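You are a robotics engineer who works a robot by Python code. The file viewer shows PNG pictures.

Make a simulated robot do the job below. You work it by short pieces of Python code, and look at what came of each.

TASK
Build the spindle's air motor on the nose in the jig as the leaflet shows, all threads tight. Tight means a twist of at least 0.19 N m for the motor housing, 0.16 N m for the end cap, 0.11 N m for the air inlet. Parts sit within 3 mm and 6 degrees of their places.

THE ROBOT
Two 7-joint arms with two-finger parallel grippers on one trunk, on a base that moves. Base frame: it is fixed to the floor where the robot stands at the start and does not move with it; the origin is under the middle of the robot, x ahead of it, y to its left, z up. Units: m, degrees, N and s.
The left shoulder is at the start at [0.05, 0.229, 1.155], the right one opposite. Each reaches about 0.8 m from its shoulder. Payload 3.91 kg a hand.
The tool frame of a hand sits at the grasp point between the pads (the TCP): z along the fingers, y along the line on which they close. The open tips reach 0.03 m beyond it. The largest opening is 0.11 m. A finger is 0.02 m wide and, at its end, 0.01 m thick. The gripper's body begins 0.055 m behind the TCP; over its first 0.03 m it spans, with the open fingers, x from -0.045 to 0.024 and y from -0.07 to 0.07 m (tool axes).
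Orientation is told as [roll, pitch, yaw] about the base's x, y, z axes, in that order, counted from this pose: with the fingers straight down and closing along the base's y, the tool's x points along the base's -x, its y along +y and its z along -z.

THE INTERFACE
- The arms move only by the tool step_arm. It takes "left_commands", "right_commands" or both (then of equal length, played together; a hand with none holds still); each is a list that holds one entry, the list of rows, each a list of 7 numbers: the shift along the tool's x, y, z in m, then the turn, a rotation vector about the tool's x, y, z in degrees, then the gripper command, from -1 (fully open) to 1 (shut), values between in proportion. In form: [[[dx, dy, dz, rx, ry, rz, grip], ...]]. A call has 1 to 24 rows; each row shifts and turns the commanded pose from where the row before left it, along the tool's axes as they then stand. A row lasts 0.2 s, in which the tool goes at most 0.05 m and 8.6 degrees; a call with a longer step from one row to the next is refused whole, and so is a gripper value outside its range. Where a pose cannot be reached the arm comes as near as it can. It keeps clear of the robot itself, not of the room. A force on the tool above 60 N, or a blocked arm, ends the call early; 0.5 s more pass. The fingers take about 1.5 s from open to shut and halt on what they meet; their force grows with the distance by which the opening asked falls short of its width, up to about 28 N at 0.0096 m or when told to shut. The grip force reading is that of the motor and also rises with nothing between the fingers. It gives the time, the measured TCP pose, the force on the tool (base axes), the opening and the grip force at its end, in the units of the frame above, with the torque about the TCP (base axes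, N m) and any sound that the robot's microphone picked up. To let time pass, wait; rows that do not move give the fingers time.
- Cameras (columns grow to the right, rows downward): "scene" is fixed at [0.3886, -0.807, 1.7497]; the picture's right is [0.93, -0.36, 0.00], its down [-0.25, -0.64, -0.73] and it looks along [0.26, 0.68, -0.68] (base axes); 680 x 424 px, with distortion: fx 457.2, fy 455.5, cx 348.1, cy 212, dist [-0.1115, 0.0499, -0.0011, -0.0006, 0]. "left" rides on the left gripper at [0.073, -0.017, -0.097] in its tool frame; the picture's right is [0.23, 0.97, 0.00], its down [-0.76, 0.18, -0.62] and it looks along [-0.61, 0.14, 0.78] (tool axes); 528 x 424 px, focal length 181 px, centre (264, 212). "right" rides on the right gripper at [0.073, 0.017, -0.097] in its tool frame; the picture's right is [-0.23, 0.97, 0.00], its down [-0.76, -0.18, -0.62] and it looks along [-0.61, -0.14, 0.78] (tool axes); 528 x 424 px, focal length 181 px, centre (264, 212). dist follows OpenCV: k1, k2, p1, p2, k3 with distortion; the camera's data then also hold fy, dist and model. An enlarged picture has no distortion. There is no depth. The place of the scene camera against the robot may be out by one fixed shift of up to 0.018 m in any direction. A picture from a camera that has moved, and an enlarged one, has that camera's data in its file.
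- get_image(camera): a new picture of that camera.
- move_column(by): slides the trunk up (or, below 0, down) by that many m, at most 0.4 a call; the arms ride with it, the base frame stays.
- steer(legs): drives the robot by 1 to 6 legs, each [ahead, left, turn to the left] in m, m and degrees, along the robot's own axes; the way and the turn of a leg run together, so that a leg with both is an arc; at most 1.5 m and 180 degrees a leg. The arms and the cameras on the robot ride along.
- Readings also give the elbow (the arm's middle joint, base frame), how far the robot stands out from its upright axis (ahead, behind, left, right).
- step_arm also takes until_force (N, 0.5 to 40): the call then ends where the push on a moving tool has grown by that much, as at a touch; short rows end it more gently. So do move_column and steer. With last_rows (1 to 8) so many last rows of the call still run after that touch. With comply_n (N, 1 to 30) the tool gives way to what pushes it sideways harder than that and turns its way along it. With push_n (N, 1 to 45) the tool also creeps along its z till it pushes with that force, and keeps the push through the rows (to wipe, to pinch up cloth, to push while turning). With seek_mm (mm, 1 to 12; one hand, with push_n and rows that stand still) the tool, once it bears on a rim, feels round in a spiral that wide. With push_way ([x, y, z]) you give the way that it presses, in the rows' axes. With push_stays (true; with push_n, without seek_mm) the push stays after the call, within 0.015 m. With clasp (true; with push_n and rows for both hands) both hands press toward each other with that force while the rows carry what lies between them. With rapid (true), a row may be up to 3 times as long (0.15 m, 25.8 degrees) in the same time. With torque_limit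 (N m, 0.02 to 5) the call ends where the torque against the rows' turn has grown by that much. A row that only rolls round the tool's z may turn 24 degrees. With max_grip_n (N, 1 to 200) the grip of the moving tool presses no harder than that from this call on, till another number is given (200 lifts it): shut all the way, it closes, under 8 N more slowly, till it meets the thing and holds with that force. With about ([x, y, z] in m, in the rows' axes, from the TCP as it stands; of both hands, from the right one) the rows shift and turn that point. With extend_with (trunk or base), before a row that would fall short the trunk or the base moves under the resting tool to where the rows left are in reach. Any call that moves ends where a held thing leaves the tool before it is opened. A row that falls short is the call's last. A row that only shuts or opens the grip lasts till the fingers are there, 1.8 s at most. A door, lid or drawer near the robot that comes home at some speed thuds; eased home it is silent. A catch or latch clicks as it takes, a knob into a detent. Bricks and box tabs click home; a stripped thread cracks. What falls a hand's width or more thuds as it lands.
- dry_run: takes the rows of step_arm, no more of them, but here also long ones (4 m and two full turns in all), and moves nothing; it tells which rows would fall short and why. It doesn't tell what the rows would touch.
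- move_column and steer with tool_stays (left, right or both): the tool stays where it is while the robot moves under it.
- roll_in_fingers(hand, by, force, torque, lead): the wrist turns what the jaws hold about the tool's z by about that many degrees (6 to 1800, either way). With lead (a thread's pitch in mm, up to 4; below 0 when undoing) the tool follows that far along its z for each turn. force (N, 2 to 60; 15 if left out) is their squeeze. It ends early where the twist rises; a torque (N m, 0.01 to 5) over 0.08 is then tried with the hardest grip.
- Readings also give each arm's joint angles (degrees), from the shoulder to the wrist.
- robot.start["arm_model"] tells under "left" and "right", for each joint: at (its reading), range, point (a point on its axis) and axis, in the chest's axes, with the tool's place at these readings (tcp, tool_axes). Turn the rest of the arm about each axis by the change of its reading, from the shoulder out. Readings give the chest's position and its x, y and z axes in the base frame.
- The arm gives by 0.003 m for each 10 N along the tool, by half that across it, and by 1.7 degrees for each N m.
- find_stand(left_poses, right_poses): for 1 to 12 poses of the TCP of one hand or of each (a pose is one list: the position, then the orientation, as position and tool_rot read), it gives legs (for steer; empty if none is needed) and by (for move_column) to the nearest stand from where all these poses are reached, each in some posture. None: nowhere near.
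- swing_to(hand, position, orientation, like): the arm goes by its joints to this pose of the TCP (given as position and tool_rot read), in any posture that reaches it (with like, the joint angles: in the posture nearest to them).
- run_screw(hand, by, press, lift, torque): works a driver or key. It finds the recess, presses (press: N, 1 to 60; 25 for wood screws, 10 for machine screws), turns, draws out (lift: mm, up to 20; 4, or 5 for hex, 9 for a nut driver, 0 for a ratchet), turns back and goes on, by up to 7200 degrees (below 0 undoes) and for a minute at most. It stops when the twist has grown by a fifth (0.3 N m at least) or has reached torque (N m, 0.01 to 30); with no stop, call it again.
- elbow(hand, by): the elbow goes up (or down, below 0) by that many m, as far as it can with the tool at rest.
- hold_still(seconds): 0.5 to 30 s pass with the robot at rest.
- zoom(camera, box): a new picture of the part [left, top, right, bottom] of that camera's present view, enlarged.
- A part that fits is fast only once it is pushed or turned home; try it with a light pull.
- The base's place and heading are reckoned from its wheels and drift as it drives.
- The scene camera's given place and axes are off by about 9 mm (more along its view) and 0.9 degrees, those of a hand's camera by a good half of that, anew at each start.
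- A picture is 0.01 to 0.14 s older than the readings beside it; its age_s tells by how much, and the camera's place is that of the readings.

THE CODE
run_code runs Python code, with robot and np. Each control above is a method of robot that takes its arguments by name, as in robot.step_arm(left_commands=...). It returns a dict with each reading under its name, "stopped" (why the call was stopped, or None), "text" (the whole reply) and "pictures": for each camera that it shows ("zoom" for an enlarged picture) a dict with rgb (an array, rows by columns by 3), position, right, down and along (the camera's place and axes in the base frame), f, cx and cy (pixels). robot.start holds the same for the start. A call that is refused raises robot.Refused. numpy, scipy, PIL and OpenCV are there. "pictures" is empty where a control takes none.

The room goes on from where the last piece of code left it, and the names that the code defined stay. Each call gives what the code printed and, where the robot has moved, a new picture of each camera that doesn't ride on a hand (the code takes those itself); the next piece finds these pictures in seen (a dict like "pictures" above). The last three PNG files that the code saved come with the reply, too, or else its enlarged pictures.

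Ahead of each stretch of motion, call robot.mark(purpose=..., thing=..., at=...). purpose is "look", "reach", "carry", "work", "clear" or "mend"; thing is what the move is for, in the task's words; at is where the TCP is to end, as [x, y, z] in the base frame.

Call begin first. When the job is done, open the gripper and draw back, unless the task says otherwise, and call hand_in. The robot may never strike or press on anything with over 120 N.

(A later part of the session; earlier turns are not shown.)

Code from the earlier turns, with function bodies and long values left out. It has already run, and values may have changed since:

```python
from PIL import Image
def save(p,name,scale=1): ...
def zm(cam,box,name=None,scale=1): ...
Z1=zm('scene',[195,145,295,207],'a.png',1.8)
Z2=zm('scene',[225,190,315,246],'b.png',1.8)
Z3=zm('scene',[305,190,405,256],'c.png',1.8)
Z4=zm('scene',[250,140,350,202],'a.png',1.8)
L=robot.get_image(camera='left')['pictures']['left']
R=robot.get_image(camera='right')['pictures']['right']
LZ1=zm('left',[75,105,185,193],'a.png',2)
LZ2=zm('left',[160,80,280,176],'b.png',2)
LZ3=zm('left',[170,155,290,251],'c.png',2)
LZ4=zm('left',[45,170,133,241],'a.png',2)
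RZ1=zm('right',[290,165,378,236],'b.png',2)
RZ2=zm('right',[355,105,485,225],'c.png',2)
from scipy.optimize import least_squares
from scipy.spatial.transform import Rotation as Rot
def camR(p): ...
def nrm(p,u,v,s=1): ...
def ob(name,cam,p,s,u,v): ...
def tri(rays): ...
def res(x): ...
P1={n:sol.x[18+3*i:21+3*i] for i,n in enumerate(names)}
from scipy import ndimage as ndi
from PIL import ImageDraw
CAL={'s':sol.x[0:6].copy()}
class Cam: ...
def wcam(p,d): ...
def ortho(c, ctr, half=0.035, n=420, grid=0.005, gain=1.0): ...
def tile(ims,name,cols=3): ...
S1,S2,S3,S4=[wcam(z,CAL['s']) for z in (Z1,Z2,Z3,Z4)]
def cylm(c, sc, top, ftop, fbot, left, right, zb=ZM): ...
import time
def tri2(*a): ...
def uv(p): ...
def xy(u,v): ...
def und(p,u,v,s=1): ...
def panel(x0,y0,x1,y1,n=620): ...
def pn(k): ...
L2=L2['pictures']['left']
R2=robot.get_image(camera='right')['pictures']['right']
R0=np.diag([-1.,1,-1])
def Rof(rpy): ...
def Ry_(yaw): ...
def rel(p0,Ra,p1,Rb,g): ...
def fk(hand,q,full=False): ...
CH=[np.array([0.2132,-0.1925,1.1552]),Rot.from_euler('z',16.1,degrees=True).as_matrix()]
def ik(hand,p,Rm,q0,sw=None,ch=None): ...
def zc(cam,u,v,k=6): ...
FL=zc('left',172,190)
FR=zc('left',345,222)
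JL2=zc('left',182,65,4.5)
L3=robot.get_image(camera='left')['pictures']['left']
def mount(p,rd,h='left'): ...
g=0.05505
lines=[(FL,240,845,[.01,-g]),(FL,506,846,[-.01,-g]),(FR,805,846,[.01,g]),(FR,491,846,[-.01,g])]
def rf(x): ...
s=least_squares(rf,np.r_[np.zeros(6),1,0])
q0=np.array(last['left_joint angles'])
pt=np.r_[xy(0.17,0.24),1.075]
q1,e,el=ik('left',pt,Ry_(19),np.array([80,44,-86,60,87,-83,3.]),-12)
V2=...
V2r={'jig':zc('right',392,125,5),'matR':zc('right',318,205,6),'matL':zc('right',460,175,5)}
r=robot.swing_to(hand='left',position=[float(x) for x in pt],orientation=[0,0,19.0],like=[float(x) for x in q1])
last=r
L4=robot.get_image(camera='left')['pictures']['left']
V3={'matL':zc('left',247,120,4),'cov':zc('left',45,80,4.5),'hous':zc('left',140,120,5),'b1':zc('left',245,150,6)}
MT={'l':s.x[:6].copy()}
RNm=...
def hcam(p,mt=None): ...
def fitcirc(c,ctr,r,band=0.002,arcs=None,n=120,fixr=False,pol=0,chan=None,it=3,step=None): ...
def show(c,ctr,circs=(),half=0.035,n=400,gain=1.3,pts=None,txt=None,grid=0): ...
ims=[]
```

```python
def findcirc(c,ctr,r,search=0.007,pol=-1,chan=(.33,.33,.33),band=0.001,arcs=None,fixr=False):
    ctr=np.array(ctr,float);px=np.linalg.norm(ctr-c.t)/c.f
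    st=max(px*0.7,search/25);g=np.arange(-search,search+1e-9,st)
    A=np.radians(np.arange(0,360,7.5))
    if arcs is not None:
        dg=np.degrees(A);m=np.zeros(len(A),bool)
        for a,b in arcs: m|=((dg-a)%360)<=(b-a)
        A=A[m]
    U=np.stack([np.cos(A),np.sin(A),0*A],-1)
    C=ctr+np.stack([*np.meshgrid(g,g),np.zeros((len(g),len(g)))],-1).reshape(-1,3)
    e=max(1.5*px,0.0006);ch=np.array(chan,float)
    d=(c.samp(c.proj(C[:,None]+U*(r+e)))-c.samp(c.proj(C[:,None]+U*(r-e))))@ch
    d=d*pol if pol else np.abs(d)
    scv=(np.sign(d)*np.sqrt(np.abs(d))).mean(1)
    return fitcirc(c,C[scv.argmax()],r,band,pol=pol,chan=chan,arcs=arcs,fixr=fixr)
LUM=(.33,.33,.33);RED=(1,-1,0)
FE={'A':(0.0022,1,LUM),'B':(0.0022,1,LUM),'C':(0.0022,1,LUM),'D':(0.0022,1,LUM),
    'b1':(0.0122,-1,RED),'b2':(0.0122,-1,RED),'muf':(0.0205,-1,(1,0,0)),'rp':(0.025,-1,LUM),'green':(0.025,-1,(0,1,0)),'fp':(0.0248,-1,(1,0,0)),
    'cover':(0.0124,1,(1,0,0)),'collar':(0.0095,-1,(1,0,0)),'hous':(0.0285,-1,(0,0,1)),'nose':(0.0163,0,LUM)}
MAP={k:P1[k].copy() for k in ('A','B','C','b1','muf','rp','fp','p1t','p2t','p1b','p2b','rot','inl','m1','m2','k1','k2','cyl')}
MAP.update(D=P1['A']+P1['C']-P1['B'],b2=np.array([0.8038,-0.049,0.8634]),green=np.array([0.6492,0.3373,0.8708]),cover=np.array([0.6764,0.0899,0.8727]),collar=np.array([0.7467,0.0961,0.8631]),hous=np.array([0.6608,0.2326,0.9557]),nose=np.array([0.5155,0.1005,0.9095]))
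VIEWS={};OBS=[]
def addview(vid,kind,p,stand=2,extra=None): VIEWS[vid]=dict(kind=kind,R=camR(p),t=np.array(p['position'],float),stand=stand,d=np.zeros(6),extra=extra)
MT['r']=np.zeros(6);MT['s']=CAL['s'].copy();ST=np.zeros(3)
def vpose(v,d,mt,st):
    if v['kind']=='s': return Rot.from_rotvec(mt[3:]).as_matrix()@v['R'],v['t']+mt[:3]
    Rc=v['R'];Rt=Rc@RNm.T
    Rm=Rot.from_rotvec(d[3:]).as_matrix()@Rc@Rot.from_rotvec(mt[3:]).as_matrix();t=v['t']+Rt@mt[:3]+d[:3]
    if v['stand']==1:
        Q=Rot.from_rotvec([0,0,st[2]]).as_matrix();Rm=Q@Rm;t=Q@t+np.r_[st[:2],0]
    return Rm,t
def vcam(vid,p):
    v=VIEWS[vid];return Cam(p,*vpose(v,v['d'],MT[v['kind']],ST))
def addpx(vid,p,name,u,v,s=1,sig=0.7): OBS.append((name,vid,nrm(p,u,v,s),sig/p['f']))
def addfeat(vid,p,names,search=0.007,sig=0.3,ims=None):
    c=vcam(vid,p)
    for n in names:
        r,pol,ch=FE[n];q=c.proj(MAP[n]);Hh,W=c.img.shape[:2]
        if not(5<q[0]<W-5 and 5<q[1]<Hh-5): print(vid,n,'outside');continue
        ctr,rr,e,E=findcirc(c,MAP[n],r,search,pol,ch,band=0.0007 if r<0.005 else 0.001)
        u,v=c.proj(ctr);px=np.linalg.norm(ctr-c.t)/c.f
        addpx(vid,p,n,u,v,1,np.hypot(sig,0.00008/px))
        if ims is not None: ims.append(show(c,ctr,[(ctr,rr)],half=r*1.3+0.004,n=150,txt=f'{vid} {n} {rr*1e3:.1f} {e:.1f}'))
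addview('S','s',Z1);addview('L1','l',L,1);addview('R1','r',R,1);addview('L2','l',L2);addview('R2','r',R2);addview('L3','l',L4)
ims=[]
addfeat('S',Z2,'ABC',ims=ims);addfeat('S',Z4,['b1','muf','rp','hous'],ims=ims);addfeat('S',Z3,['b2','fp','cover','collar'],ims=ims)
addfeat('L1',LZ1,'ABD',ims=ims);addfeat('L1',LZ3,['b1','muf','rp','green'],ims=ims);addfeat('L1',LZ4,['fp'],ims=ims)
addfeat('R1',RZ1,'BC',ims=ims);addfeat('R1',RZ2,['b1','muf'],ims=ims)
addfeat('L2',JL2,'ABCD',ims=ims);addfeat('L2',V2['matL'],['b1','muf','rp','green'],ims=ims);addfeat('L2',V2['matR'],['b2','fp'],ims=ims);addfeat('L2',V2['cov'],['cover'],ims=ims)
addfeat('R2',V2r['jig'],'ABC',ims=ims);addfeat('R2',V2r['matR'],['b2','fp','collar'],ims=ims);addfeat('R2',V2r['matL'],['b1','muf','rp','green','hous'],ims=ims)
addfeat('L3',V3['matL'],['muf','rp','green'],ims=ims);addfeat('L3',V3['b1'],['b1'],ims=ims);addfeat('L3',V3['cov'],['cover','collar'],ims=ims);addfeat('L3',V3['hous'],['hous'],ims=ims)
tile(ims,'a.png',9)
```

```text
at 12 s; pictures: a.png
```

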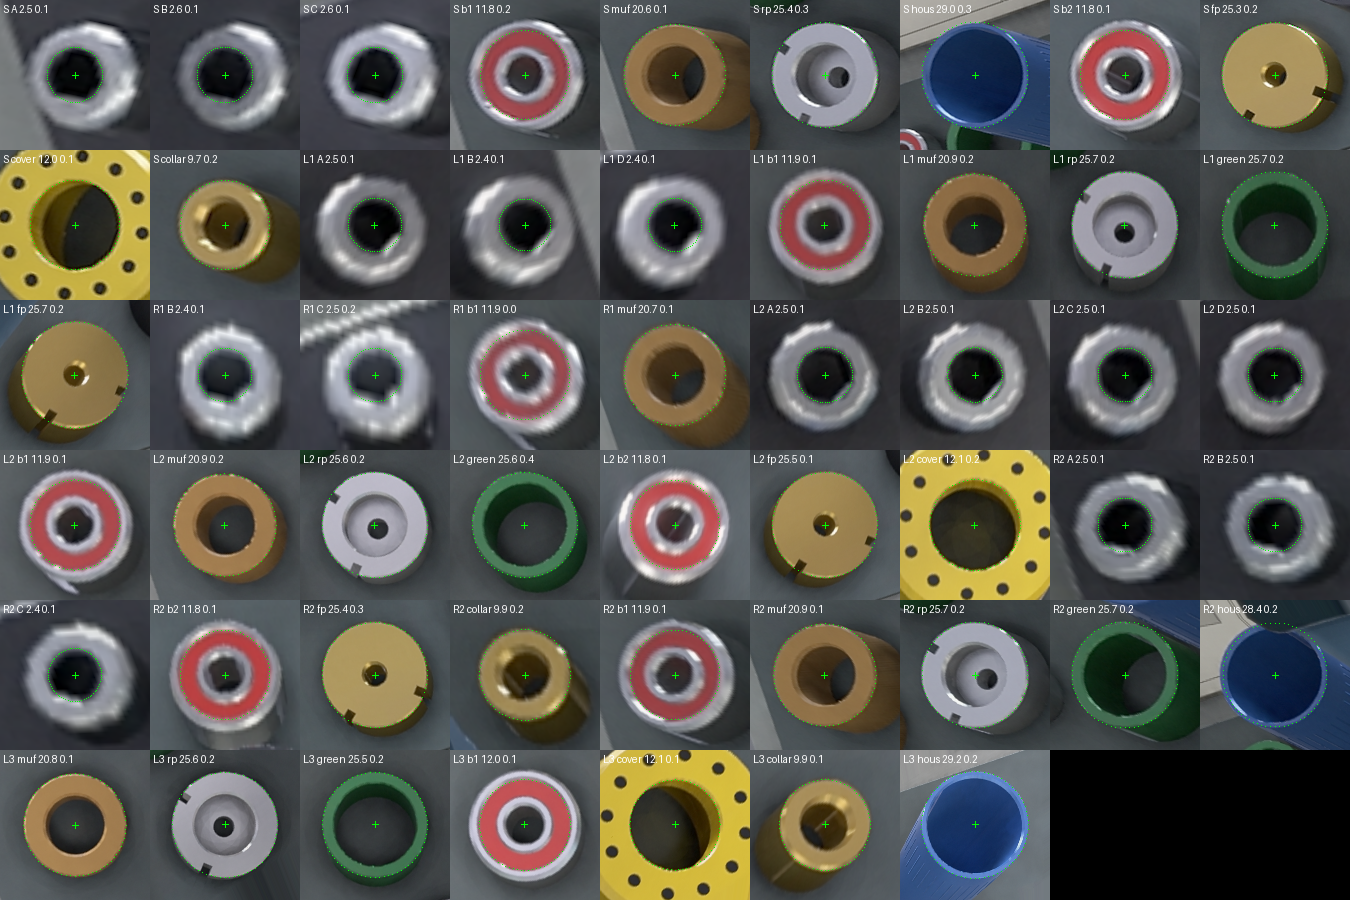

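```python
for n,u,v in [('p1t',428,32),('p2t',527,126)]: addpx('S',Z2,n,u,v,1.8,1.0)
for n,u,v in [('p1t',283,523),('p2t',68,545)]: addpx('L1',LZ1,n,u,v,2,1.5)
for n,u,v in [('p2t',618,578)]: addpx('R1',RZ1,n,u,v,2,1.5)
for n,u,v in [('p1t',422,366),('p2t',107,292)]: addpx('L2',JL2,n,u,v,2,1.5)
for n,u,v in [('rot',407,104),('inl',647,414),('m1',634,259),('m2',1185,12),('k1',299,285),('k2',665,638)]: addpx('S',Z1,n,u,v,1.8)
for n,u,v in [('rot',823,746),('inl',315,722),('k1',990,479),('k2',136,570)]: addpx('L1',LZ2,n,u,v,2)
for n,u,v in [('m1',940,151),('m2',969,649)]: addpx('L1',LZ3,n,u,v,2)
for n,u,v in [('rot',893,448),('inl',417,562),('m2',752,750),('k1',851,240)]: addpx('R1',RZ2,n,u,v,2)
TN=np.array([0.0722,-0.017,-0.0973])
def fuse(vid,p,rd,cmd=None):
    Rc=camR(p);Rt=Rc@RNm.T;ps=[np.array(p['position'])-Rt@TN,np.array(rd['left_position'])];Rs=[Rt,Rof(rd['left_tool_rot'])];w=[0.6,1]
    if cmd is not None: ps.append(cmd[0]);Rs.append(cmd[1]);w.append(1)
    P=np.average(ps,0,w);Rt=Rot.from_matrix(np.array(Rs)).mean().as_matrix()
    VIEWS[vid].update(R=Rt@RNm,t=P+Rt@TN,raw=(ps,Rs))
fuse('L1',L,robot.start);fuse('L2',L2,dict(left_position=[0.5173,0.2459,1.1287],left_tool_rot=[0,-0.1,16.1]));fuse('L3',L4,last,(pt,Ry_(19)))
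FPTS,FLINES=pts_f,lines_f=[(FL,791.5,70,[.01,-g,.03]),(FL,798.5,332,[-.01,-g,.03]),(FR,368,31,[.01,g,.03]),(FR,248,246,[-.01,g,.03])],lines
class LC:
    def __init__(s,p,R,t): s.R=R;s.t=t;s.f=p['f'];s.cx=p['cx'];s.cy=p['cy']
    proj=Cam.proj
def fingres(mt,fx):
    Rm=RNm@Rot.from_rotvec(mt[3:]).as_matrix();t=TN+mt[:3];o=[]
    for p,u,v,X in FPTS:
        X=np.array(X);X[0]*=fx[0];X[1]+=np.sign(X[1])*fx[1];X[2]+=fx[2]
        o+=list(LC(p,Rm,t).proj(X)-np.array([u,v])/2)
    for p,u,v,X in FLINES:
        X=np.array(X);X[0]*=fx[0];X[1]+=np.sign(X[1])*fx[1]
        c=LC(p,Rm,t);a=c.proj([*X,0.03]);b=c.proj([*X,-0.02]);d=(b-a)/np.linalg.norm(b-a);w=np.array([u,v])/2-a
        o.append(d[0]*w[1]-d[1]*w[0])
    return np.r_[np.array(o)/1.5,(fx[0]-1)/0.05,fx[1]/0.0007,fx[2]/0.0007]
FX=np.array([0.96,0,0])
def bundle(verbose=True):
    global ST,FX
    from collections import Counter
    cnt=Counter(o[0] for o in OBS);nm=[n for n in cnt];vs=[v for v in VIEWS if VIEWS[v]['kind']!='s']
    ni={n:i for i,n in enumerate(nm)};k0=24;k1=k0+6*len(vs)
    by={v:[o for o in OBS if o[1]==v] for v in VIEWS}
    arr={v:(np.array([ni[o[0]] for o in b],int),np.array([o[2] for o in b]).reshape(-1,2),np.array([o[3] for o in b])) for v,b in by.items()}
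    X0=np.array([MAP[n] for n in nm])
    def f(x):
        x=x*1e-3;mt={'s':x[0:6],'l':x[6:12],'r':x[12:18]};X=x[k1:].reshape(-1,3);o=[]
        for v in VIEWS:
            d=x[k0+6*vs.index(v):][:6] if v in vs else None
            Rm,t=vpose(VIEWS[v],d,mt[VIEWS[v]['kind']],x[18:21]);i,q,sg=arr[v]
            Y=(X[i]-t)@Rm;e=((Y[:,:2]/Y[:,2:]-q)/sg[:,None]).ravel();o.append(np.sign(e)*np.sqrt(2*4*(np.sqrt(1+e*e/4)-1)))
        for v in vs:
            d=x[k0+6*vs.index(v):][:6];sp=0.0005 if VIEWS[v]['kind']=='l' else 0.001
            o+= [d[:3]/sp,d[3:]/0.0015]
        o+=[mt['s'][:3]/0.008,mt['s'][3:]/0.01,mt['l'][:3]/0.003,mt['l'][3:]/0.007,mt['r'][:3]/0.003,mt['r'][3:]/0.007,x[18:21]/0.01,fingres(mt['l'],x[21:24]),((X-X0)/0.02).ravel()]
        return np.concatenate(o)
    x0=np.r_[MT['s'],MT['l'],MT['r'],ST,FX,np.concatenate([VIEWS[v]['d'] for v in vs]),X0.ravel()]*1e3
    s=least_squares(f,x0,x_scale=1.0,method='lm');x=s.x*1e-3
    MT['s'],MT['l'],MT['r'],ST,FX=x[0:6],x[6:12],x[12:18],x[18:21],x[21:24]
    for i,v in enumerate(vs): VIEWS[v]['d']=x[k0+6*i:][:6]
    for n in nm: MAP[n]=x[k1+3*ni[n]:][:3].copy()
    if verbose:
        sd=np.sqrt(np.diag(np.linalg.inv(s.jac.T@s.jac)))
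        print('cost',round(s.cost,1),'n',len(s.fun)-len(x0),'mount l',(MT['l']*1e3).round(2),'sd',sd[6:12].round(2),'s',(MT['s']*1e3).round(1),'FX',FX,'ST',ST)
        k=0
        for v in VIEWS:
            for o in by[v]:
                e=s.fun[k:k+2];k+=2
                if np.abs(e).max()>2.5: print('  out',o[0],v,e.round(1))
    return s
s_=bundle()
for v in VIEWS: print(v,(VIEWS[v]['d']*1e3).round(2))
for n in MAP: print(n,MAP[n],(uv(MAP[n])*1e3).round(1))
```

```text
cost 21.8 n 162 mount l [  2.65  -0.54  -0.05 -12.31   1.07   1.23] sd [0.71 0.34 1.23 1.89 1.96 1.26] s [ -1.4 -13.4  -3.5   1.6  -6.4  -4.3] FX [ 0.9558 -0.      0.0001] ST [-0.0031  0.0047 -0.0015]
S [0. 0. 0. 0. 0. 0.]
L1 [ 0.07  0.08 -0.3   0.02  0.56  0.54]
R1 [-0.33 -0.25  0.73  0.5   0.25 -0.44]
L2 [ 0.13  0.05 -0.16  0.35  0.41 -0.4 ]
R2 [ 0.39  0.4  -0.42 -0.57 -0.42  0.29]
L3 [-0.24 -0.18  0.42 -0.97 -0.46 -0.23]
A [0.4683 0.1432 0.8648] [-30.7  55.7]
B [0.5014 0.0454 0.8646] [-31.3 -47.5]
C [0.5653 0.0671 0.8647] [ 36.2 -47.8]
b1 [0.6486 0.4091 0.8611] [226.3 248.5]
muf [0.5674 0.3722 0.8651] [137.5 240. ]
rp [0.5918 0.3055 0.8639] [138.9 169. ]
fp [ 0.6898 -0.0031  0.8611] [ 131.  -154.7]
p1t [0.4968 0.117  0.9655] [-12.3  21.7]
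p2t [0.5083 0.0829 0.9656] [-12.6 -14.3]
p1b [0.4964 0.113  0.9095] [-14.  18.]
p2b [0.5078 0.0793 0.9096] [-14.2 -17.5]
rot [0.4594 0.337  0.9553] [ 24.  241.9]
inl [0.4926 0.2382 0.9225] [ 23.2 137.6]
m1 [0.5128 0.3965 0.8516] [ 93.8 280.8]
m2 [0.6826 0.4538 0.8526] [273.  279.6]
k1 [0.4253 0.3618 0.8916] [ -0.2 276.5]
k2 [0.4828 0.1933 0.8913] [-0.7 98.4]
cyl [ 0.7346 -0.0662  0.8925] [ 152.9 -229. ]
D [0.5322 0.1648 0.865 ] [36.8 55.4]
b2 [ 0.8085 -0.0458  0.8601] [ 229.4 -233.7]
green [0.6524 0.3451 0.8689] [209.1 186.7]
cover [0.6794 0.0944 0.8704] [153.  -59.2]
collar [0.7511 0.1013 0.8603] [223.  -75.9]
hous [0.6637 0.2386 0.9548] [185.1  82.3]
nose [0.5155 0.1005 0.9095] [0. 0.]
at 12 s; pictures: none, as the robot has not moved
```

```python
CMD={'left':[pt.copy(),Ry_(19)],'right':[np.array(last['right_position']),Rof(last['right_tool_rot'])]}
GR={'left':-1.0,'right':-1.0}; YAW={'left':19.0,'right':15.9}
def gcmd(gap): return float(np.clip(1-gap/0.055,-1,1))
def plan(hand,wps,grip=None,vmax=0.04,wmax=8.0,blend=0.03,nmin=1,gspan=(0,1),tilt=None):
    # wps: list of (x,y,z,yaw); returns list of (p,yaw,grip) samples on a rounded path
    W=[np.r_[CMD[hand][0],YAW[hand]]]+[np.array(w,float) for w in wps]
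    pts=[W[0]]
    for i in range(1,len(W)-1):
        a,b,c=W[i-1],W[i],W[i+1];la=np.linalg.norm((b-a)[:3]);lc=np.linalg.norm((c-b)[:3])
        fa=min(blend/max(la,1e-6),0.5);fc=min(blend/max(lc,1e-6),0.5)
        s0,s1=b+(a-b)*fa,b+(c-b)*fc
        for t in np.linspace(0,1,9): pts.append((1-t)**2*s0+2*t*(1-t)*b+t*t*s1)
    pts.append(W[-1]);pts=np.array(pts);d=np.diff(pts,axis=0)
    cost=np.maximum(np.linalg.norm(d[:,:3],axis=1)/vmax,np.abs(d[:,3])/wmax)+1e-9;S=np.r_[0,np.cumsum(cost)]
    n=1
    while True:
        w=np.minimum(1,np.minimum((np.arange(n)+1)*0.5,(n-np.arange(n))*0.34))
        if w.sum()>=S[-1] and n>=nmin: break
        n+=1
    ss=np.cumsum(w)/w.sum()*S[-1]
    Q=np.stack([np.interp(ss,S,pts[:,k]) for k in range(4)],1)
    g0=GR[hand];g1=g0 if grip is None else grip
    return [(q[:3],q[3],(g1 if (i+1)/n>=gspan[0] else g0)) for i,q in enumerate(Q)]
TILT={'left':np.eye(3),'right':np.eye(3)}
def torows(hand,smp):
    p,Rm=CMD[hand];rows=[]
    for q,yw,gv in smp:
        Rb=TILT[hand]@Ry_(yw);rows.append([float(x) for x in rel(p,Rm,q,Rb,gv)]);p,Rm=q,Rb
    return rows
KEYS=['time_s','left_position','left_tool_rot','left_ft_force','left_mean force','left_ft_torque','left_finger_gap','left_gripper_force','left_joint angles']
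def brief(r):
    known=set(robot.start.keys())|{'left_mean force','right_mean force','stops so far'}
    print(' | '.join(f"{k.replace('left_','')} {r[k]}" for k in KEYS if k in r))
    for ln in r['text'].split('\n'):
        if ln.split(':')[0] not in known: print('   >>',ln)
def sync(r,hand='left'):
    CMD[hand]=[np.array(r[hand+'_position']),Rof(r[hand+'_tool_rot'])]
    y=r[hand+'_tool_rot'][2];YAW[hand]=YAW[hand]+((y-YAW[hand]+180)%360-180)
def run(smp,rs=None,quiet=False,**kw):
    global last
    while smp:
        a,smp=smp[:24],smp[24:];args={'left_commands':[torows('left',a)]}
        if rs is not None: args['right_commands']=[torows('right',rs)]
        r=robot.step_arm(**args,**kw);last=r
        CMD['left']=[np.array(a[-1][0]),TILT['left']@Ry_(a[-1][1])];YAW['left']=a[-1][1];GR['left']=a[-1][2]
        if rs is not None: CMD['right']=[np.array(rs[-1][0]),Ry_(rs[-1][1])];YAW['right']=rs[-1][1]
        if r['stopped'] or 'push_n' in kw or 'comply_n' in kw: sync(r)
        if not quiet or r['stopped']: brief(r)
        if r['stopped']: break
    return r
def dry(smp):
    rows=torows('left',smp)
    if len(rows)>24:
        k=int(np.ceil(len(smp)/24));rows=torows('left',smp[k-1::k][:23]+[smp[-1]])
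    t=robot.dry_run(left_commands=[rows])['text'];print('dry:',t);return t
rs=plan('right',[(0.575,-0.52,1.13,5)])
b=MAP['b1']
sm=plan('left',[(b[0],b[1],0.97,19),(b[0],b[1],0.915,19)],grip=gcmd(0.042),nmin=len(rs))
print(len(rs),len(sm))
print(robot.dry_run(left_commands=[torows('left',sm)],right_commands=[torows('right',rs)])['text'])
dry(plan('left',[(b[0],b[1],0.97,19),(b[0],b[1],0.885,19),(b[0],b[1],1.0,19),(0.5155,0.104,1.02,19),(0.5155,0.104,0.94,19)]))
```

```text
11 11
right hand would fall short: row 9, 10, 11 (row 9: joint 1, 6 at its end (1 is at the shoulder); short by 0.026 m and 1.0 degrees; another posture of the arm reaches the last pose; with extend_with the robot looks for a place from which the rows are in reach)
dry: every row is in reach
at 12 s; pictures: scene
```

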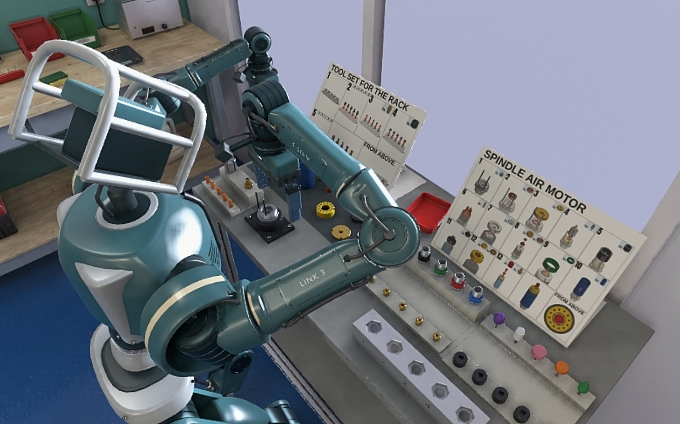

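```python
ok=None
for w in [(0.56,-0.52,1.04,0),(0.57,-0.48,1.04,0),(0.58,-0.45,1.05,0)]:
    rs=plan('right',[w]);sm=plan('left',[(b[0],b[1],0.97,19),(b[0],b[1],0.915,19)],grip=gcmd(0.042),nmin=len(rs));rs=plan('right',[w],nmin=len(sm))
    t=robot.dry_run(left_commands=[torows('left',sm)],right_commands=[torows('right',rs)])['text'];print(w,uv(w),t)
    if 'every row' in t: ok=w;break
if ok:
    robot.mark(purpose='reach',thing='front bearing',at=[float(b[0]),float(b[1]),0.887])
    r=run(sm,rs);print(r['right_position'],r['right_elbow'],r['right_joint angles'],r['chest position'])
    L5=robot.get_image(camera='left')['pictures']['left'];print(mount(L5,r)[0],CMD['left'][0]);save(L5,'a.png',1.5)
    V4={'b1':zc('left',260,180,4)};save(V4['b1'],'b.png',2)
```

```text
(0.56, -0.52, 1.04, 0) [-0.1599 -0.6012] every row is in reach
time_s 14.8 | position [0.6481, 0.4092, 0.9146] | tool_rot [0.1, 0.1, 19.0] | ft_force [0.0, -0.8, 0.0] | ft_torque [0.01, -0.01, -0.05] | finger_gap 0.0426 | gripper_force 0.0 | joint angles [81.5, 43.6, -80.5, 42.0, 83.2, -87.8, 1.0]
   >> left joints allow a turn about the tool's z of: [170.0, -170.0]
   >> right joints allow a turn about the tool's z of: [310.0, -30.0]
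[0.5611, -0.5204, 1.0379] [0.3365, -0.7092, 1.1671] [84.7, 107.8, -67.9, 133.6, -76.6, 101.1, -136.7] [0.2131, -0.1934, 1.1514]
[ 0.0722 -0.0163 -0.0976] [0.6486 0.4091 0.915 ]
at 15 s; pictures: scene, a.png, b.png
```

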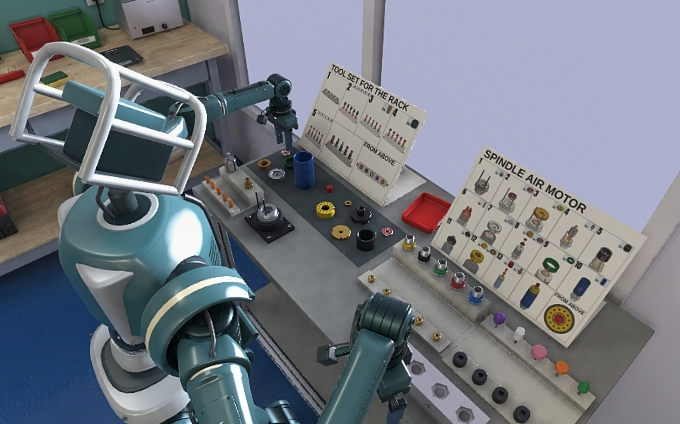

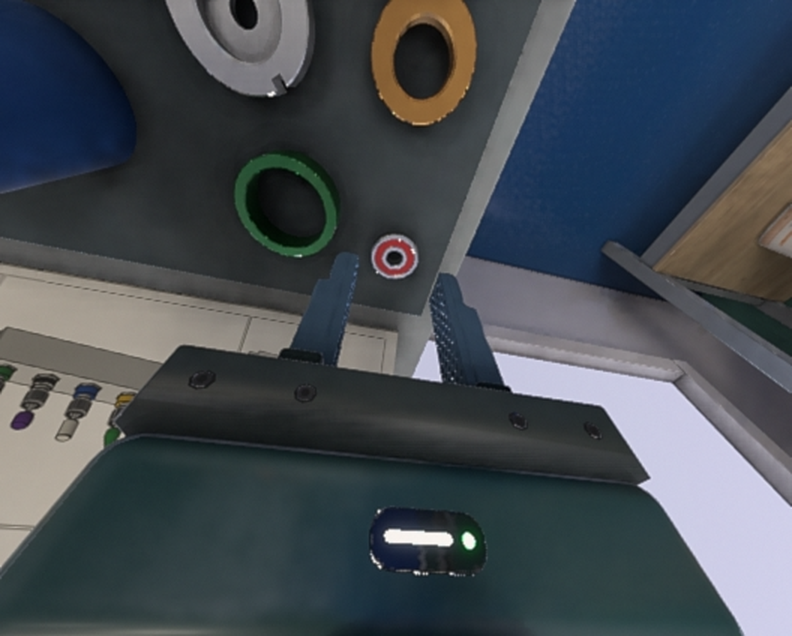

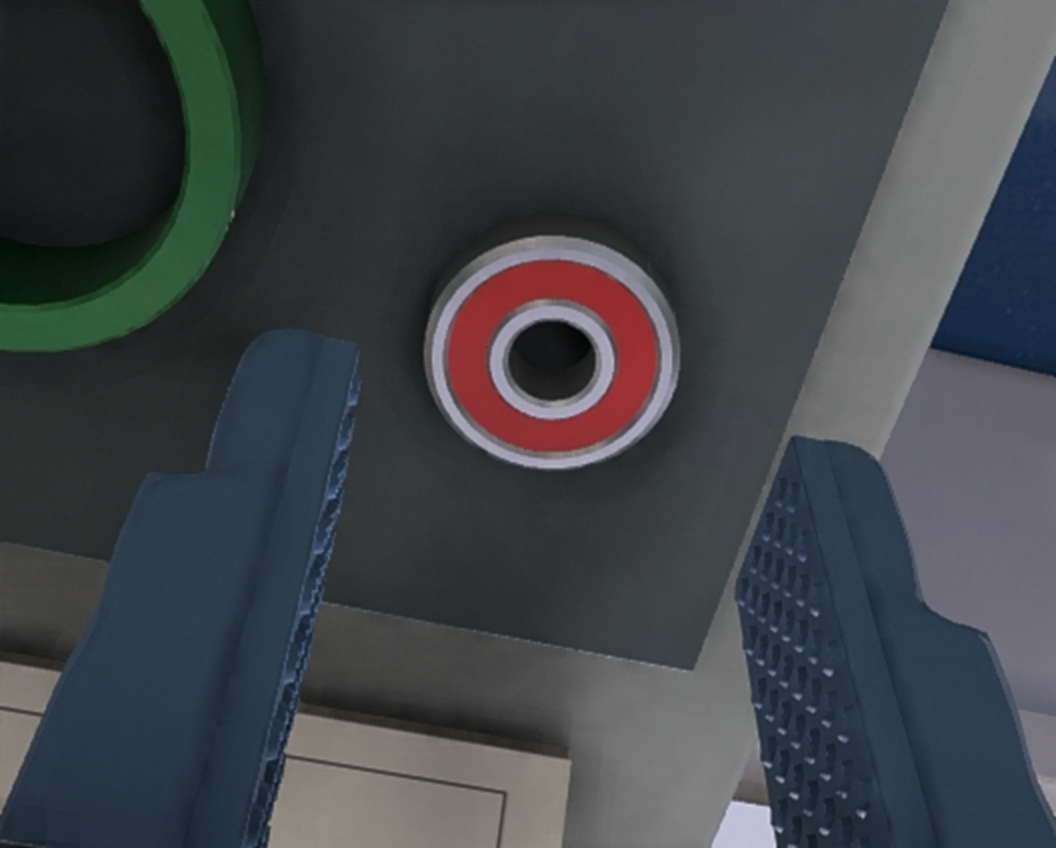

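```python
sc0=robot.start['pictures']['scene']
def scpx(X):
    c=vcam('S',Z1);q=c.R.T@(np.asarray(X)-c.t);m=q[:2]/q[2];r2=m@m;k=1-0.1115*r2+0.0499*r2*r2
    return 348.1+457.2*m[0]*k,212+455.5*m[1]*k
def sz(X,k=6): 
    p=zc('scene',*scpx(X),k);return vcam('S',p)
NV=[3]
def newview(cmd=True):
    NV[0]+=1;vid=f'L{NV[0]}';p=robot.get_image(camera='left')['pictures']['left']
    addview(vid,'l',p);fuse(vid,p,last,tuple(CMD['left']) if cmd else None);VIEWS[vid]['p']=p;return vid
def hz(vid,X,k=6):
    u,v=vcam(vid,VIEWS[vid]['p']).proj(X);return vcam(vid,zc('left',u,v,k))
def tool(vid):
    c=vcam(vid,VIEWS[vid]['p']);Rt=c.R@(RNm@Rot.from_rotvec(MT['l'][3:]).as_matrix()).T
    return c.t-Rt@(TN+MT['l'][:3]),Rt
v4=newview();ims=[]
addfeat(v4,hz(v4,MAP['b1']).p,['b1'],0.003,ims=ims);addfeat(v4,hz(v4,MAP['green'],4).p,['green'],0.003,ims=ims);addfeat(v4,hz(v4,MAP['muf'],3.5).p,['muf'],0.003,ims=ims)
addpx(v4,V4['b1'],'m2',693,669,2,1.0)
g2=0.0213
FPTS+= [(V4['b1'],360,342,[.01,-g2,.03]),(V4['b1'],794,435,[.01,g2,.03]),(V4['b1'],734,593,[-.01,g2,.03])]
s_=bundle();print(fingres(MT['l'],FX).round(1))
print(tool(v4)[0],MAP['b1'],MAP['m2'],MAP['m1'])
cs=sz(MAP['b1']+[0,0,0.02]);im=Image.fromarray(cs.img.astype(np.uint8)).resize((1360,848),Image.LANCZOS);d=ImageDraw.Draw(im)
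P,Rt=tool(v4)
for sx in(-1,1):
  for y in(-g2-0.01,-g2,g2,g2+0.01):
    u,v=cs.proj(P+Rt@np.array([0.0096*sx,y,0.03]))*2;d.ellipse([u-2,v-2,u+2,v+2],fill=(255,255,0))
im.crop((300,100,1060,700)).save('a.png');tile(ims,'b.png')
```

```text
cost 27.8 n 176 mount l [  3.43  -0.65  -1.17 -11.74   0.59   1.15] sd [0.39 0.26 0.89 1.63 1.71 1.19] s [ -2.8 -17.9   1.    0.4  -6.2  -4.7] FX [0.9697 0.0005 0.0003] ST [-0.0036  0.0047 -0.0014]
[ 1.5  0.3  0.2  1.8 -0.5  0.4  0.1  0.4  0.8  0.7 -0.5 -0.2  0.2 -2.1 -0.8 -1.2  0.5 -0.1 -0.6  0.8  0.4]
[0.6481 0.4097 0.9154] [0.6487 0.4091 0.86  ] [0.6829 0.4542 0.8512] [0.5122 0.3965 0.8505]
at 15 s; pictures: a.png, b.png
```

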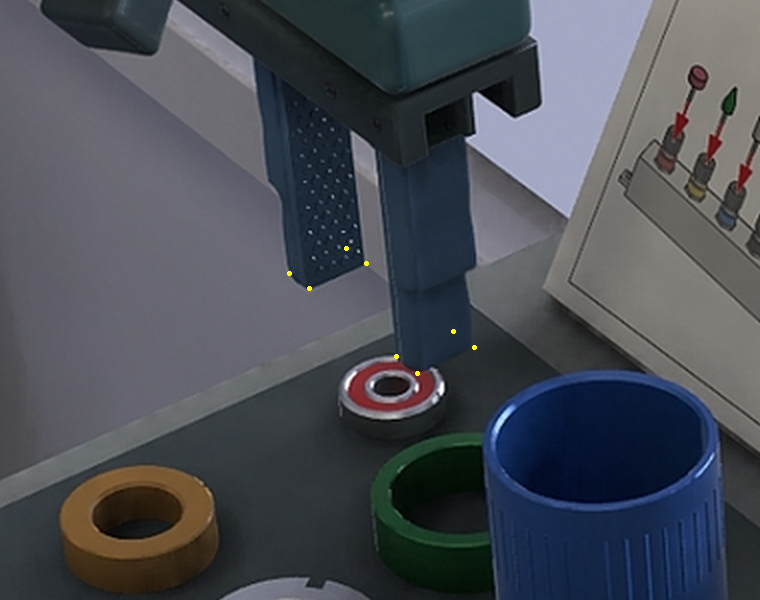

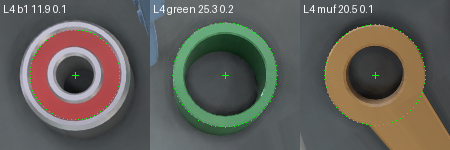

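```python
def off(vid): return tool(vid)[0]-CMD['left'][0]
def grip(g=1.0,force=None,n=1):
    kw={} if force is None else dict(max_grip_n=force)
    return run([(CMD['left'][0].copy(),YAW['left'],g)]*n,**kw)
o=off(v4);print(o)
T=np.r_[MAP['b1'][:2],MAP['b1'][2]-0.0042+0.0303]-o
run(plan('left',[(*T,19)],vmax=0.02))
grip(1.0,12)
v5=newview();c=hz(v5,MAP['b1']);save(c.p,'a.png',1.5);print(tool(v5)[0])
```

```text
[-0.0004  0.0006  0.0004]
time_s 15.6 | position [0.6493, 0.4086, 0.8855] | tool_rot [0.1, 0.1, 19.0] | ft_force [0.0, 0.4, 0.2] | ft_torque [-0.03, 0.01, 0.02] | finger_gap 0.0426 | gripper_force 0.0 | joint angles [78.4, 42.4, -80.1, 40.1, 82.9, -84.9, 0.3]
   >> left joints allow a turn about the tool's z of: [170.0, -170.0]
time_s 17.3 | position [0.6494, 0.4085, 0.8856] | tool_rot [0.1, 0.1, 19.0] | ft_force [0.3, 0.1, 0.2] | mean force [0.03, -0.14, 0.04] | ft_torque [-0.02, 0.01, 0.05] | finger_gap 0.0289 | gripper_force 10.3 | joint angles [78.4, 42.4, -80.1, 40.2, 82.9, -84.9, 0.3]
   >> left joints allow a turn about the tool's z of: [170.0, -170.0]
[0.6493 0.4084 0.8859]
at 17 s; pictures: scene, a.png
```

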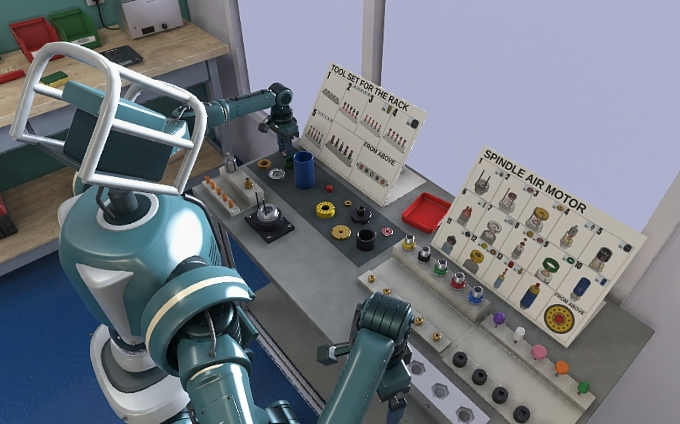

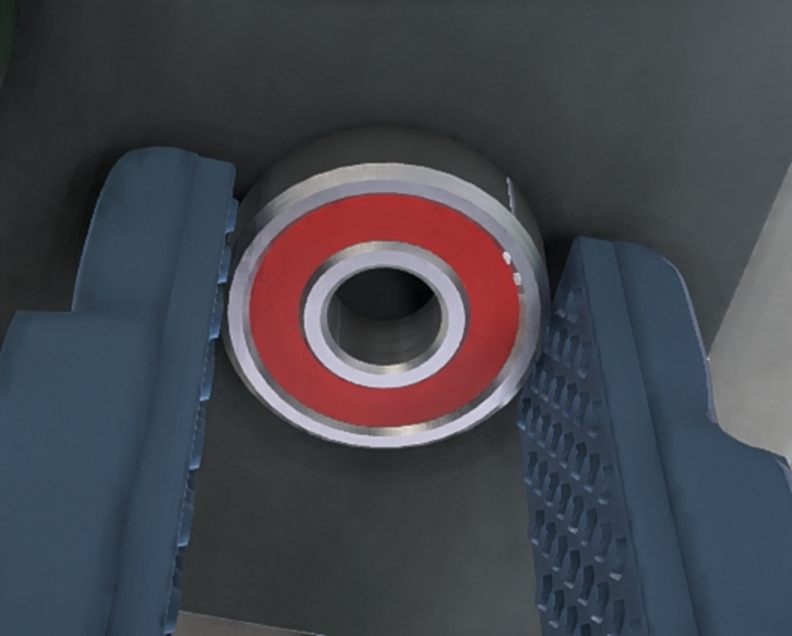

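```python
SJ=sz([0.517,0.105,0.925])
ims=[]
MAP['nose']=np.r_[(MAP['A']+MAP['B']+MAP['C']+MAP['D'])[:2]/4,0.9063]
print(MAP['nose'])
for vid,p in [('S',SJ.p),('L1',LZ1),('L2',JL2),('R2',V2r['jig']),('R1',RZ1)]:
    c=vcam(vid,p);ctr,rr,e,E=findcirc(c,MAP['nose'],0.0162,0.002,0,LUM,band=0.0005);print(vid,ctr,rr,e)
    ims.append(show(c,MAP['nose'],[(ctr,rr),(MAP['nose'],0.0255)],half=0.032,pts=[np.r_[MAP[k][:2],MAP['nose'][2]] for k in('p1t','p2t')],txt=vid))
tile(ims,'a.png')
for k in('p1t','p2t'):
    d=MAP[k][:2]-MAP['nose'][:2];print(k,np.linalg.norm(d),np.degrees(np.arctan2(d[1],d[0])),MAP[k][2])
```

```text
[0.5162 0.1037 0.9063]
S [0.5163 0.1044 0.9063] 0.01609416844004989 0.19941487523670162
L1 [0.5165 0.1028 0.9063] 0.016120896034881607 0.1929422060885368
L2 [0.5158 0.1037 0.9063] 0.015276590342139258 0.19744901165989465
R2 [0.5162 0.1042 0.9063] 0.016184392360749554 0.10683734263801266
R1 [0.5167 0.1038 0.9063] 0.01617175540538331 0.16840747384311844
p1t 0.02336001020775043 149.00696263939287 0.9654077141428637
p2t 0.023822389767555924 -111.01755147140767 0.9654529410374688
at 17 s; pictures: a.png
```

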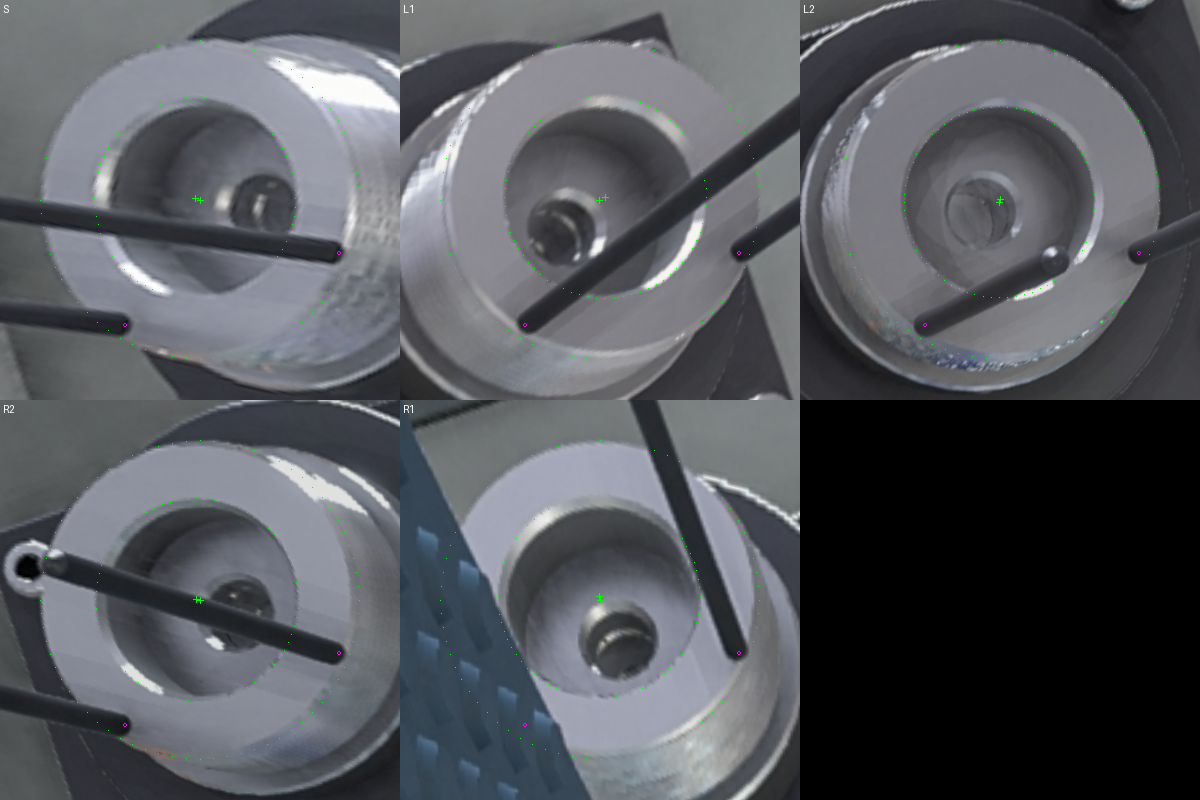

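```python
def plan(hand,wps,grip=None,vmax=0.04,wmax=8.0,blend=0.03,nmin=1,gspan=(0,1),slow=None,slow0=None):
    W=[np.r_[CMD[hand][0],YAW[hand]]]+[np.array(w,float) for w in wps]
    pts=[W[0]]
    for i in range(1,len(W)-1):
        a,b,c=W[i-1],W[i],W[i+1];la=np.linalg.norm((b-a)[:3]);lc=np.linalg.norm((c-b)[:3])
        fa=min(blend/max(la,1e-6),0.5);fc=min(blend/max(lc,1e-6),0.5)
        s0,s1=b+(a-b)*fa,b+(c-b)*fc
        pts+=list(np.linspace(pts[-1],s0,30)[1:])
        for t in np.linspace(0,1,15): pts.append((1-t)**2*s0+2*t*(1-t)*b+t*t*s1)
    pts+=list(np.linspace(pts[-1],W[-1],40)[1:]);pts=np.array(pts);d=np.diff(pts,axis=0)
    dl=np.linalg.norm(d[:,:3],axis=1);fr=np.cumsum(dl)-dl/2;to=dl.sum()-fr;v=np.full(len(dl),vmax)
    if slow: v=np.minimum(v,slow[1]+np.clip(to-slow[0],0,None)*0.5)
    if slow0: v=np.minimum(v,slow0[1]+np.clip(fr-slow0[0],0,None)*0.7)
    cost=np.maximum(dl/v,np.abs(d[:,3])/wmax)+1e-9;S=np.r_[0,np.cumsum(cost)]
    n=1
    while True:
        w=np.minimum(1,np.minimum((np.arange(n)+1)*0.5,(n-np.arange(n))*0.4))
        if w.sum()>=S[-1] and n>=nmin: break
        n+=1
    ss=np.cumsum(w)/w.sum()*S[-1]
    Q=np.stack([np.interp(ss,S,pts[:,k]) for k in range(4)],1)
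    g0=GR[hand];g1=g0 if grip is None else grip
    return [(q[:3],q[3],(g1 if (i+1)/n>=gspan[0] else g0)) for i,q in enumerate(Q)]
def intool(vid,X): P,Rt=tool(vid);return Rt.T@(np.asarray(X)-P)
c=hz(v5,MAP['b1']);ctr,rr,e,E=findcirc(c,MAP['b1'],0.0119,0.002,-1,RED);HB=intool(v5,ctr);print('bearing in tool',HB,rr)
N=MAP['nose'].copy();N[2]=0.9067
def tcp_for(X,h,yaw=19): return np.asarray(X)-Ry_(yaw)@h
T=tcp_for(N+[0,0,0.0085+0.007],HB);print(T)
p=CMD['left'][0]
sm=plan('left',[(p[0],p[1],1.03,19),(T[0],T[1],1.04,19),(*T,19)],blend=0.05,slow=(0.05,0.018));print(len(sm))
robot.mark(purpose='carry',thing='front bearing',at=[float(T[0]),float(T[1]),0.938])
run(sm)
v6=newview();print(tool(v6)[0],off(v6),[x-CMD['left'][0] for x in VIEWS[v6]['raw'][0]])
c=hz(v6,N,3.2);save(c.p,'a.png',2);cs=sz(N+[0,0,0.02]);save(cs.p,'b.png',1.6)
```

```text
bearing in tool [ 0.0001 -0.0002  0.0259] 0.012081883462172198
[0.5162 0.1039 0.9481]
17
time_s 21.2 | position [0.5168, 0.1037, 0.9468] | tool_rot [0.1, 0.1, 19.0] | ft_force [-0.8, 0.4, 0.8] | ft_torque [0.0, 0.01, -0.02] | finger_gap 0.0289 | gripper_force 10.5 | joint angles [78.2, 54.9, -80.7, 123.2, 84.3, -93.5, 70.5]
   >> left joints allow a turn about the tool's z of: [240.0, -100.0]
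[0.5165 0.1039 0.9473] [ 0.0003  0.     -0.0007] [array([ 0.0001,  0.0003, -0.0011]), array([ 0.0006, -0.0002, -0.0013]), array([0., 0., 0.])]
at 21 s; pictures: scene, a.png, b.png
```

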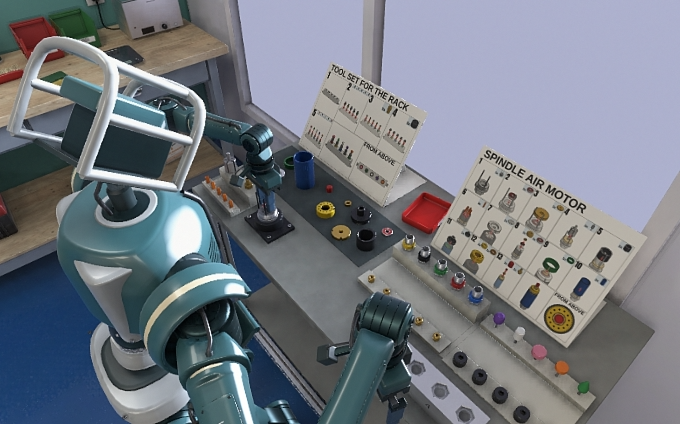

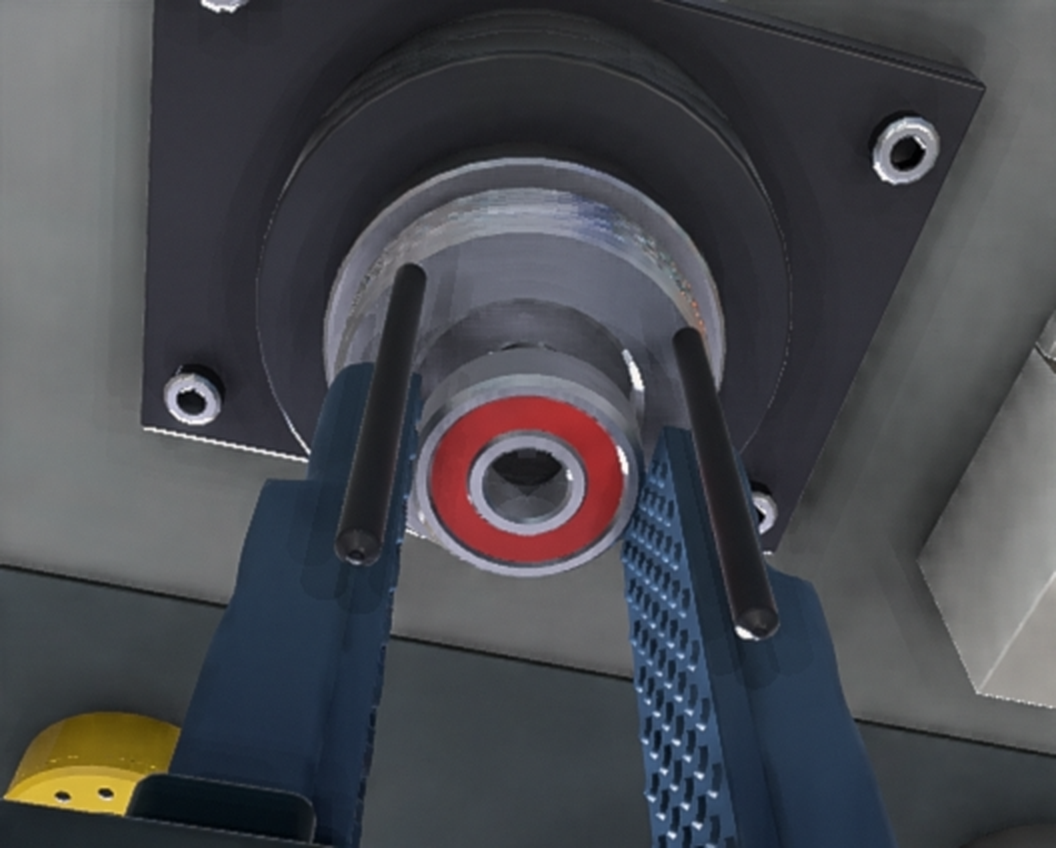

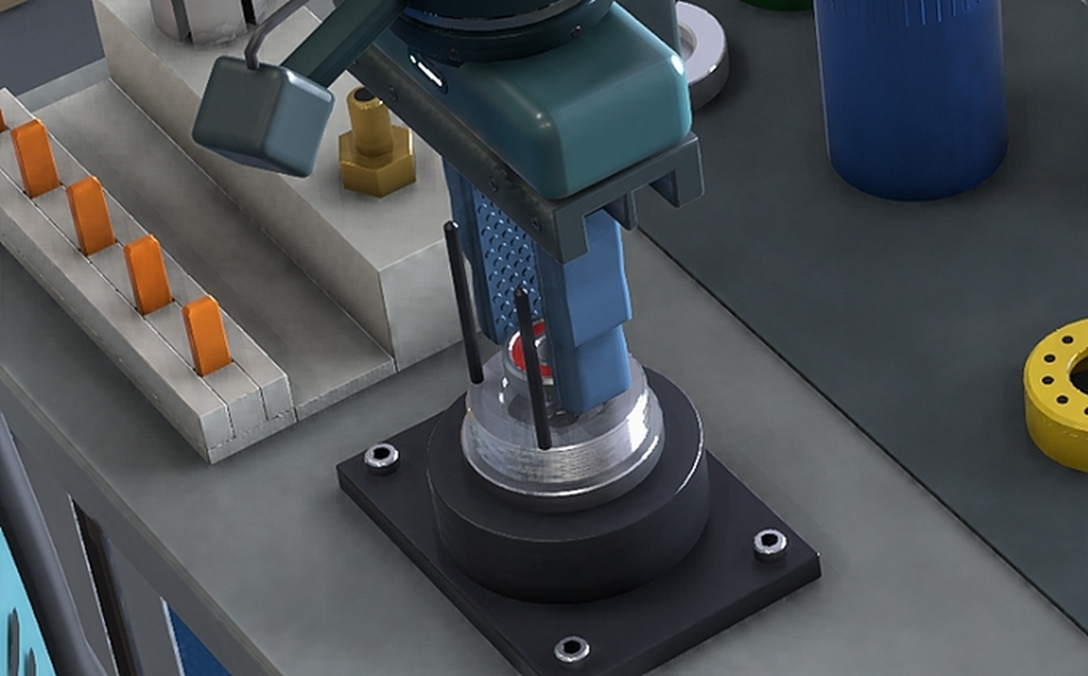

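```python
ims=[]
for n in 'ABC': addfeat(v6,hz(v6,MAP[n]).p,[n],0.002,ims=ims)
cp=hz(v6,(MAP['p1t']+MAP['p2t'])/2,5.5);save(cp.p,'b.png',2);print(cp.proj(MAP['p1t'])*2,cp.proj(MAP['p2t'])*2)
addpx(v6,c.p,'p2t',358,545,2,0.7);addpx(v6,c.p,'p1t',756,622,2,0.7)
t0=time.time();s_=bundle();print(time.time()-t0)
N=np.r_[(MAP['A']+MAP['B']+MAP['C']+MAP['D'])[:2]/4,MAP['A'][2]+0.0429];print('N',N,MAP['A'],MAP['p1t'],MAP['p2t'],VIEWS[v6]['d']*1e3)
c=hz(v6,N,4.5);P,Rt=tool(v6)
ctr,rr,e,E=findcirc(c,P+Rt@HB,0.0119,0.002,-1,RED);print('bearing',ctr,rr,intool(v6,ctr),'tool',P,off(v6),Rot.from_matrix(Rt@R0).as_euler('xyz',degrees=True))
c2,r2,e,E=findcirc(c,N,0.0162,0.001,0,LUM,band=0.0004,arcs=[(140,260)],fixr=True);print('pocket',c2)
cs=sz(N+[0,0,0.02])
tile([show(c,N,[(N,0.0162),(N,0.0255),(ctr,rr)],half=0.035,n=600),show(cs,ctr,[(N,0.0162),(N,0.0255),(ctr,rr),(ctr,0.0143)],half=0.035,n=600)],'a.png');tile(ims,'c.png')
```

```text
[861.108 486.952] [177.5375 357.219 ]
cost 30.3 n 186 mount l [  3.4   -0.6   -1.17 -11.49   0.4    1.65] sd [0.39 0.24 0.89 1.55 1.56 1.07] s [ -4.1 -21.    1.9   0.7  -6.3  -5.3] FX [0.9694 0.0005 0.0003] ST [-0.0043  0.0049 -0.0016]
1.6570909023284912
N [0.5158 0.1031 0.9062] [0.467  0.1415 0.8633] [0.4957 0.1152 0.9646] [0.5071 0.0808 0.9647] [0.4597 0.3123 0.1912 0.7448 0.367  0.2518]
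bearing [0.5168 0.1041 0.9217] 0.012093438036953954 [ 0.0001 -0.0002  0.0259] tool [0.5169 0.1043 0.9475] [ 0.0007  0.0004 -0.0005] [ 0.101   0.0915 19.0138]
pocket [0.5158 0.103  0.9062]
at 21 s; pictures: b.png, a.png, c.png
```

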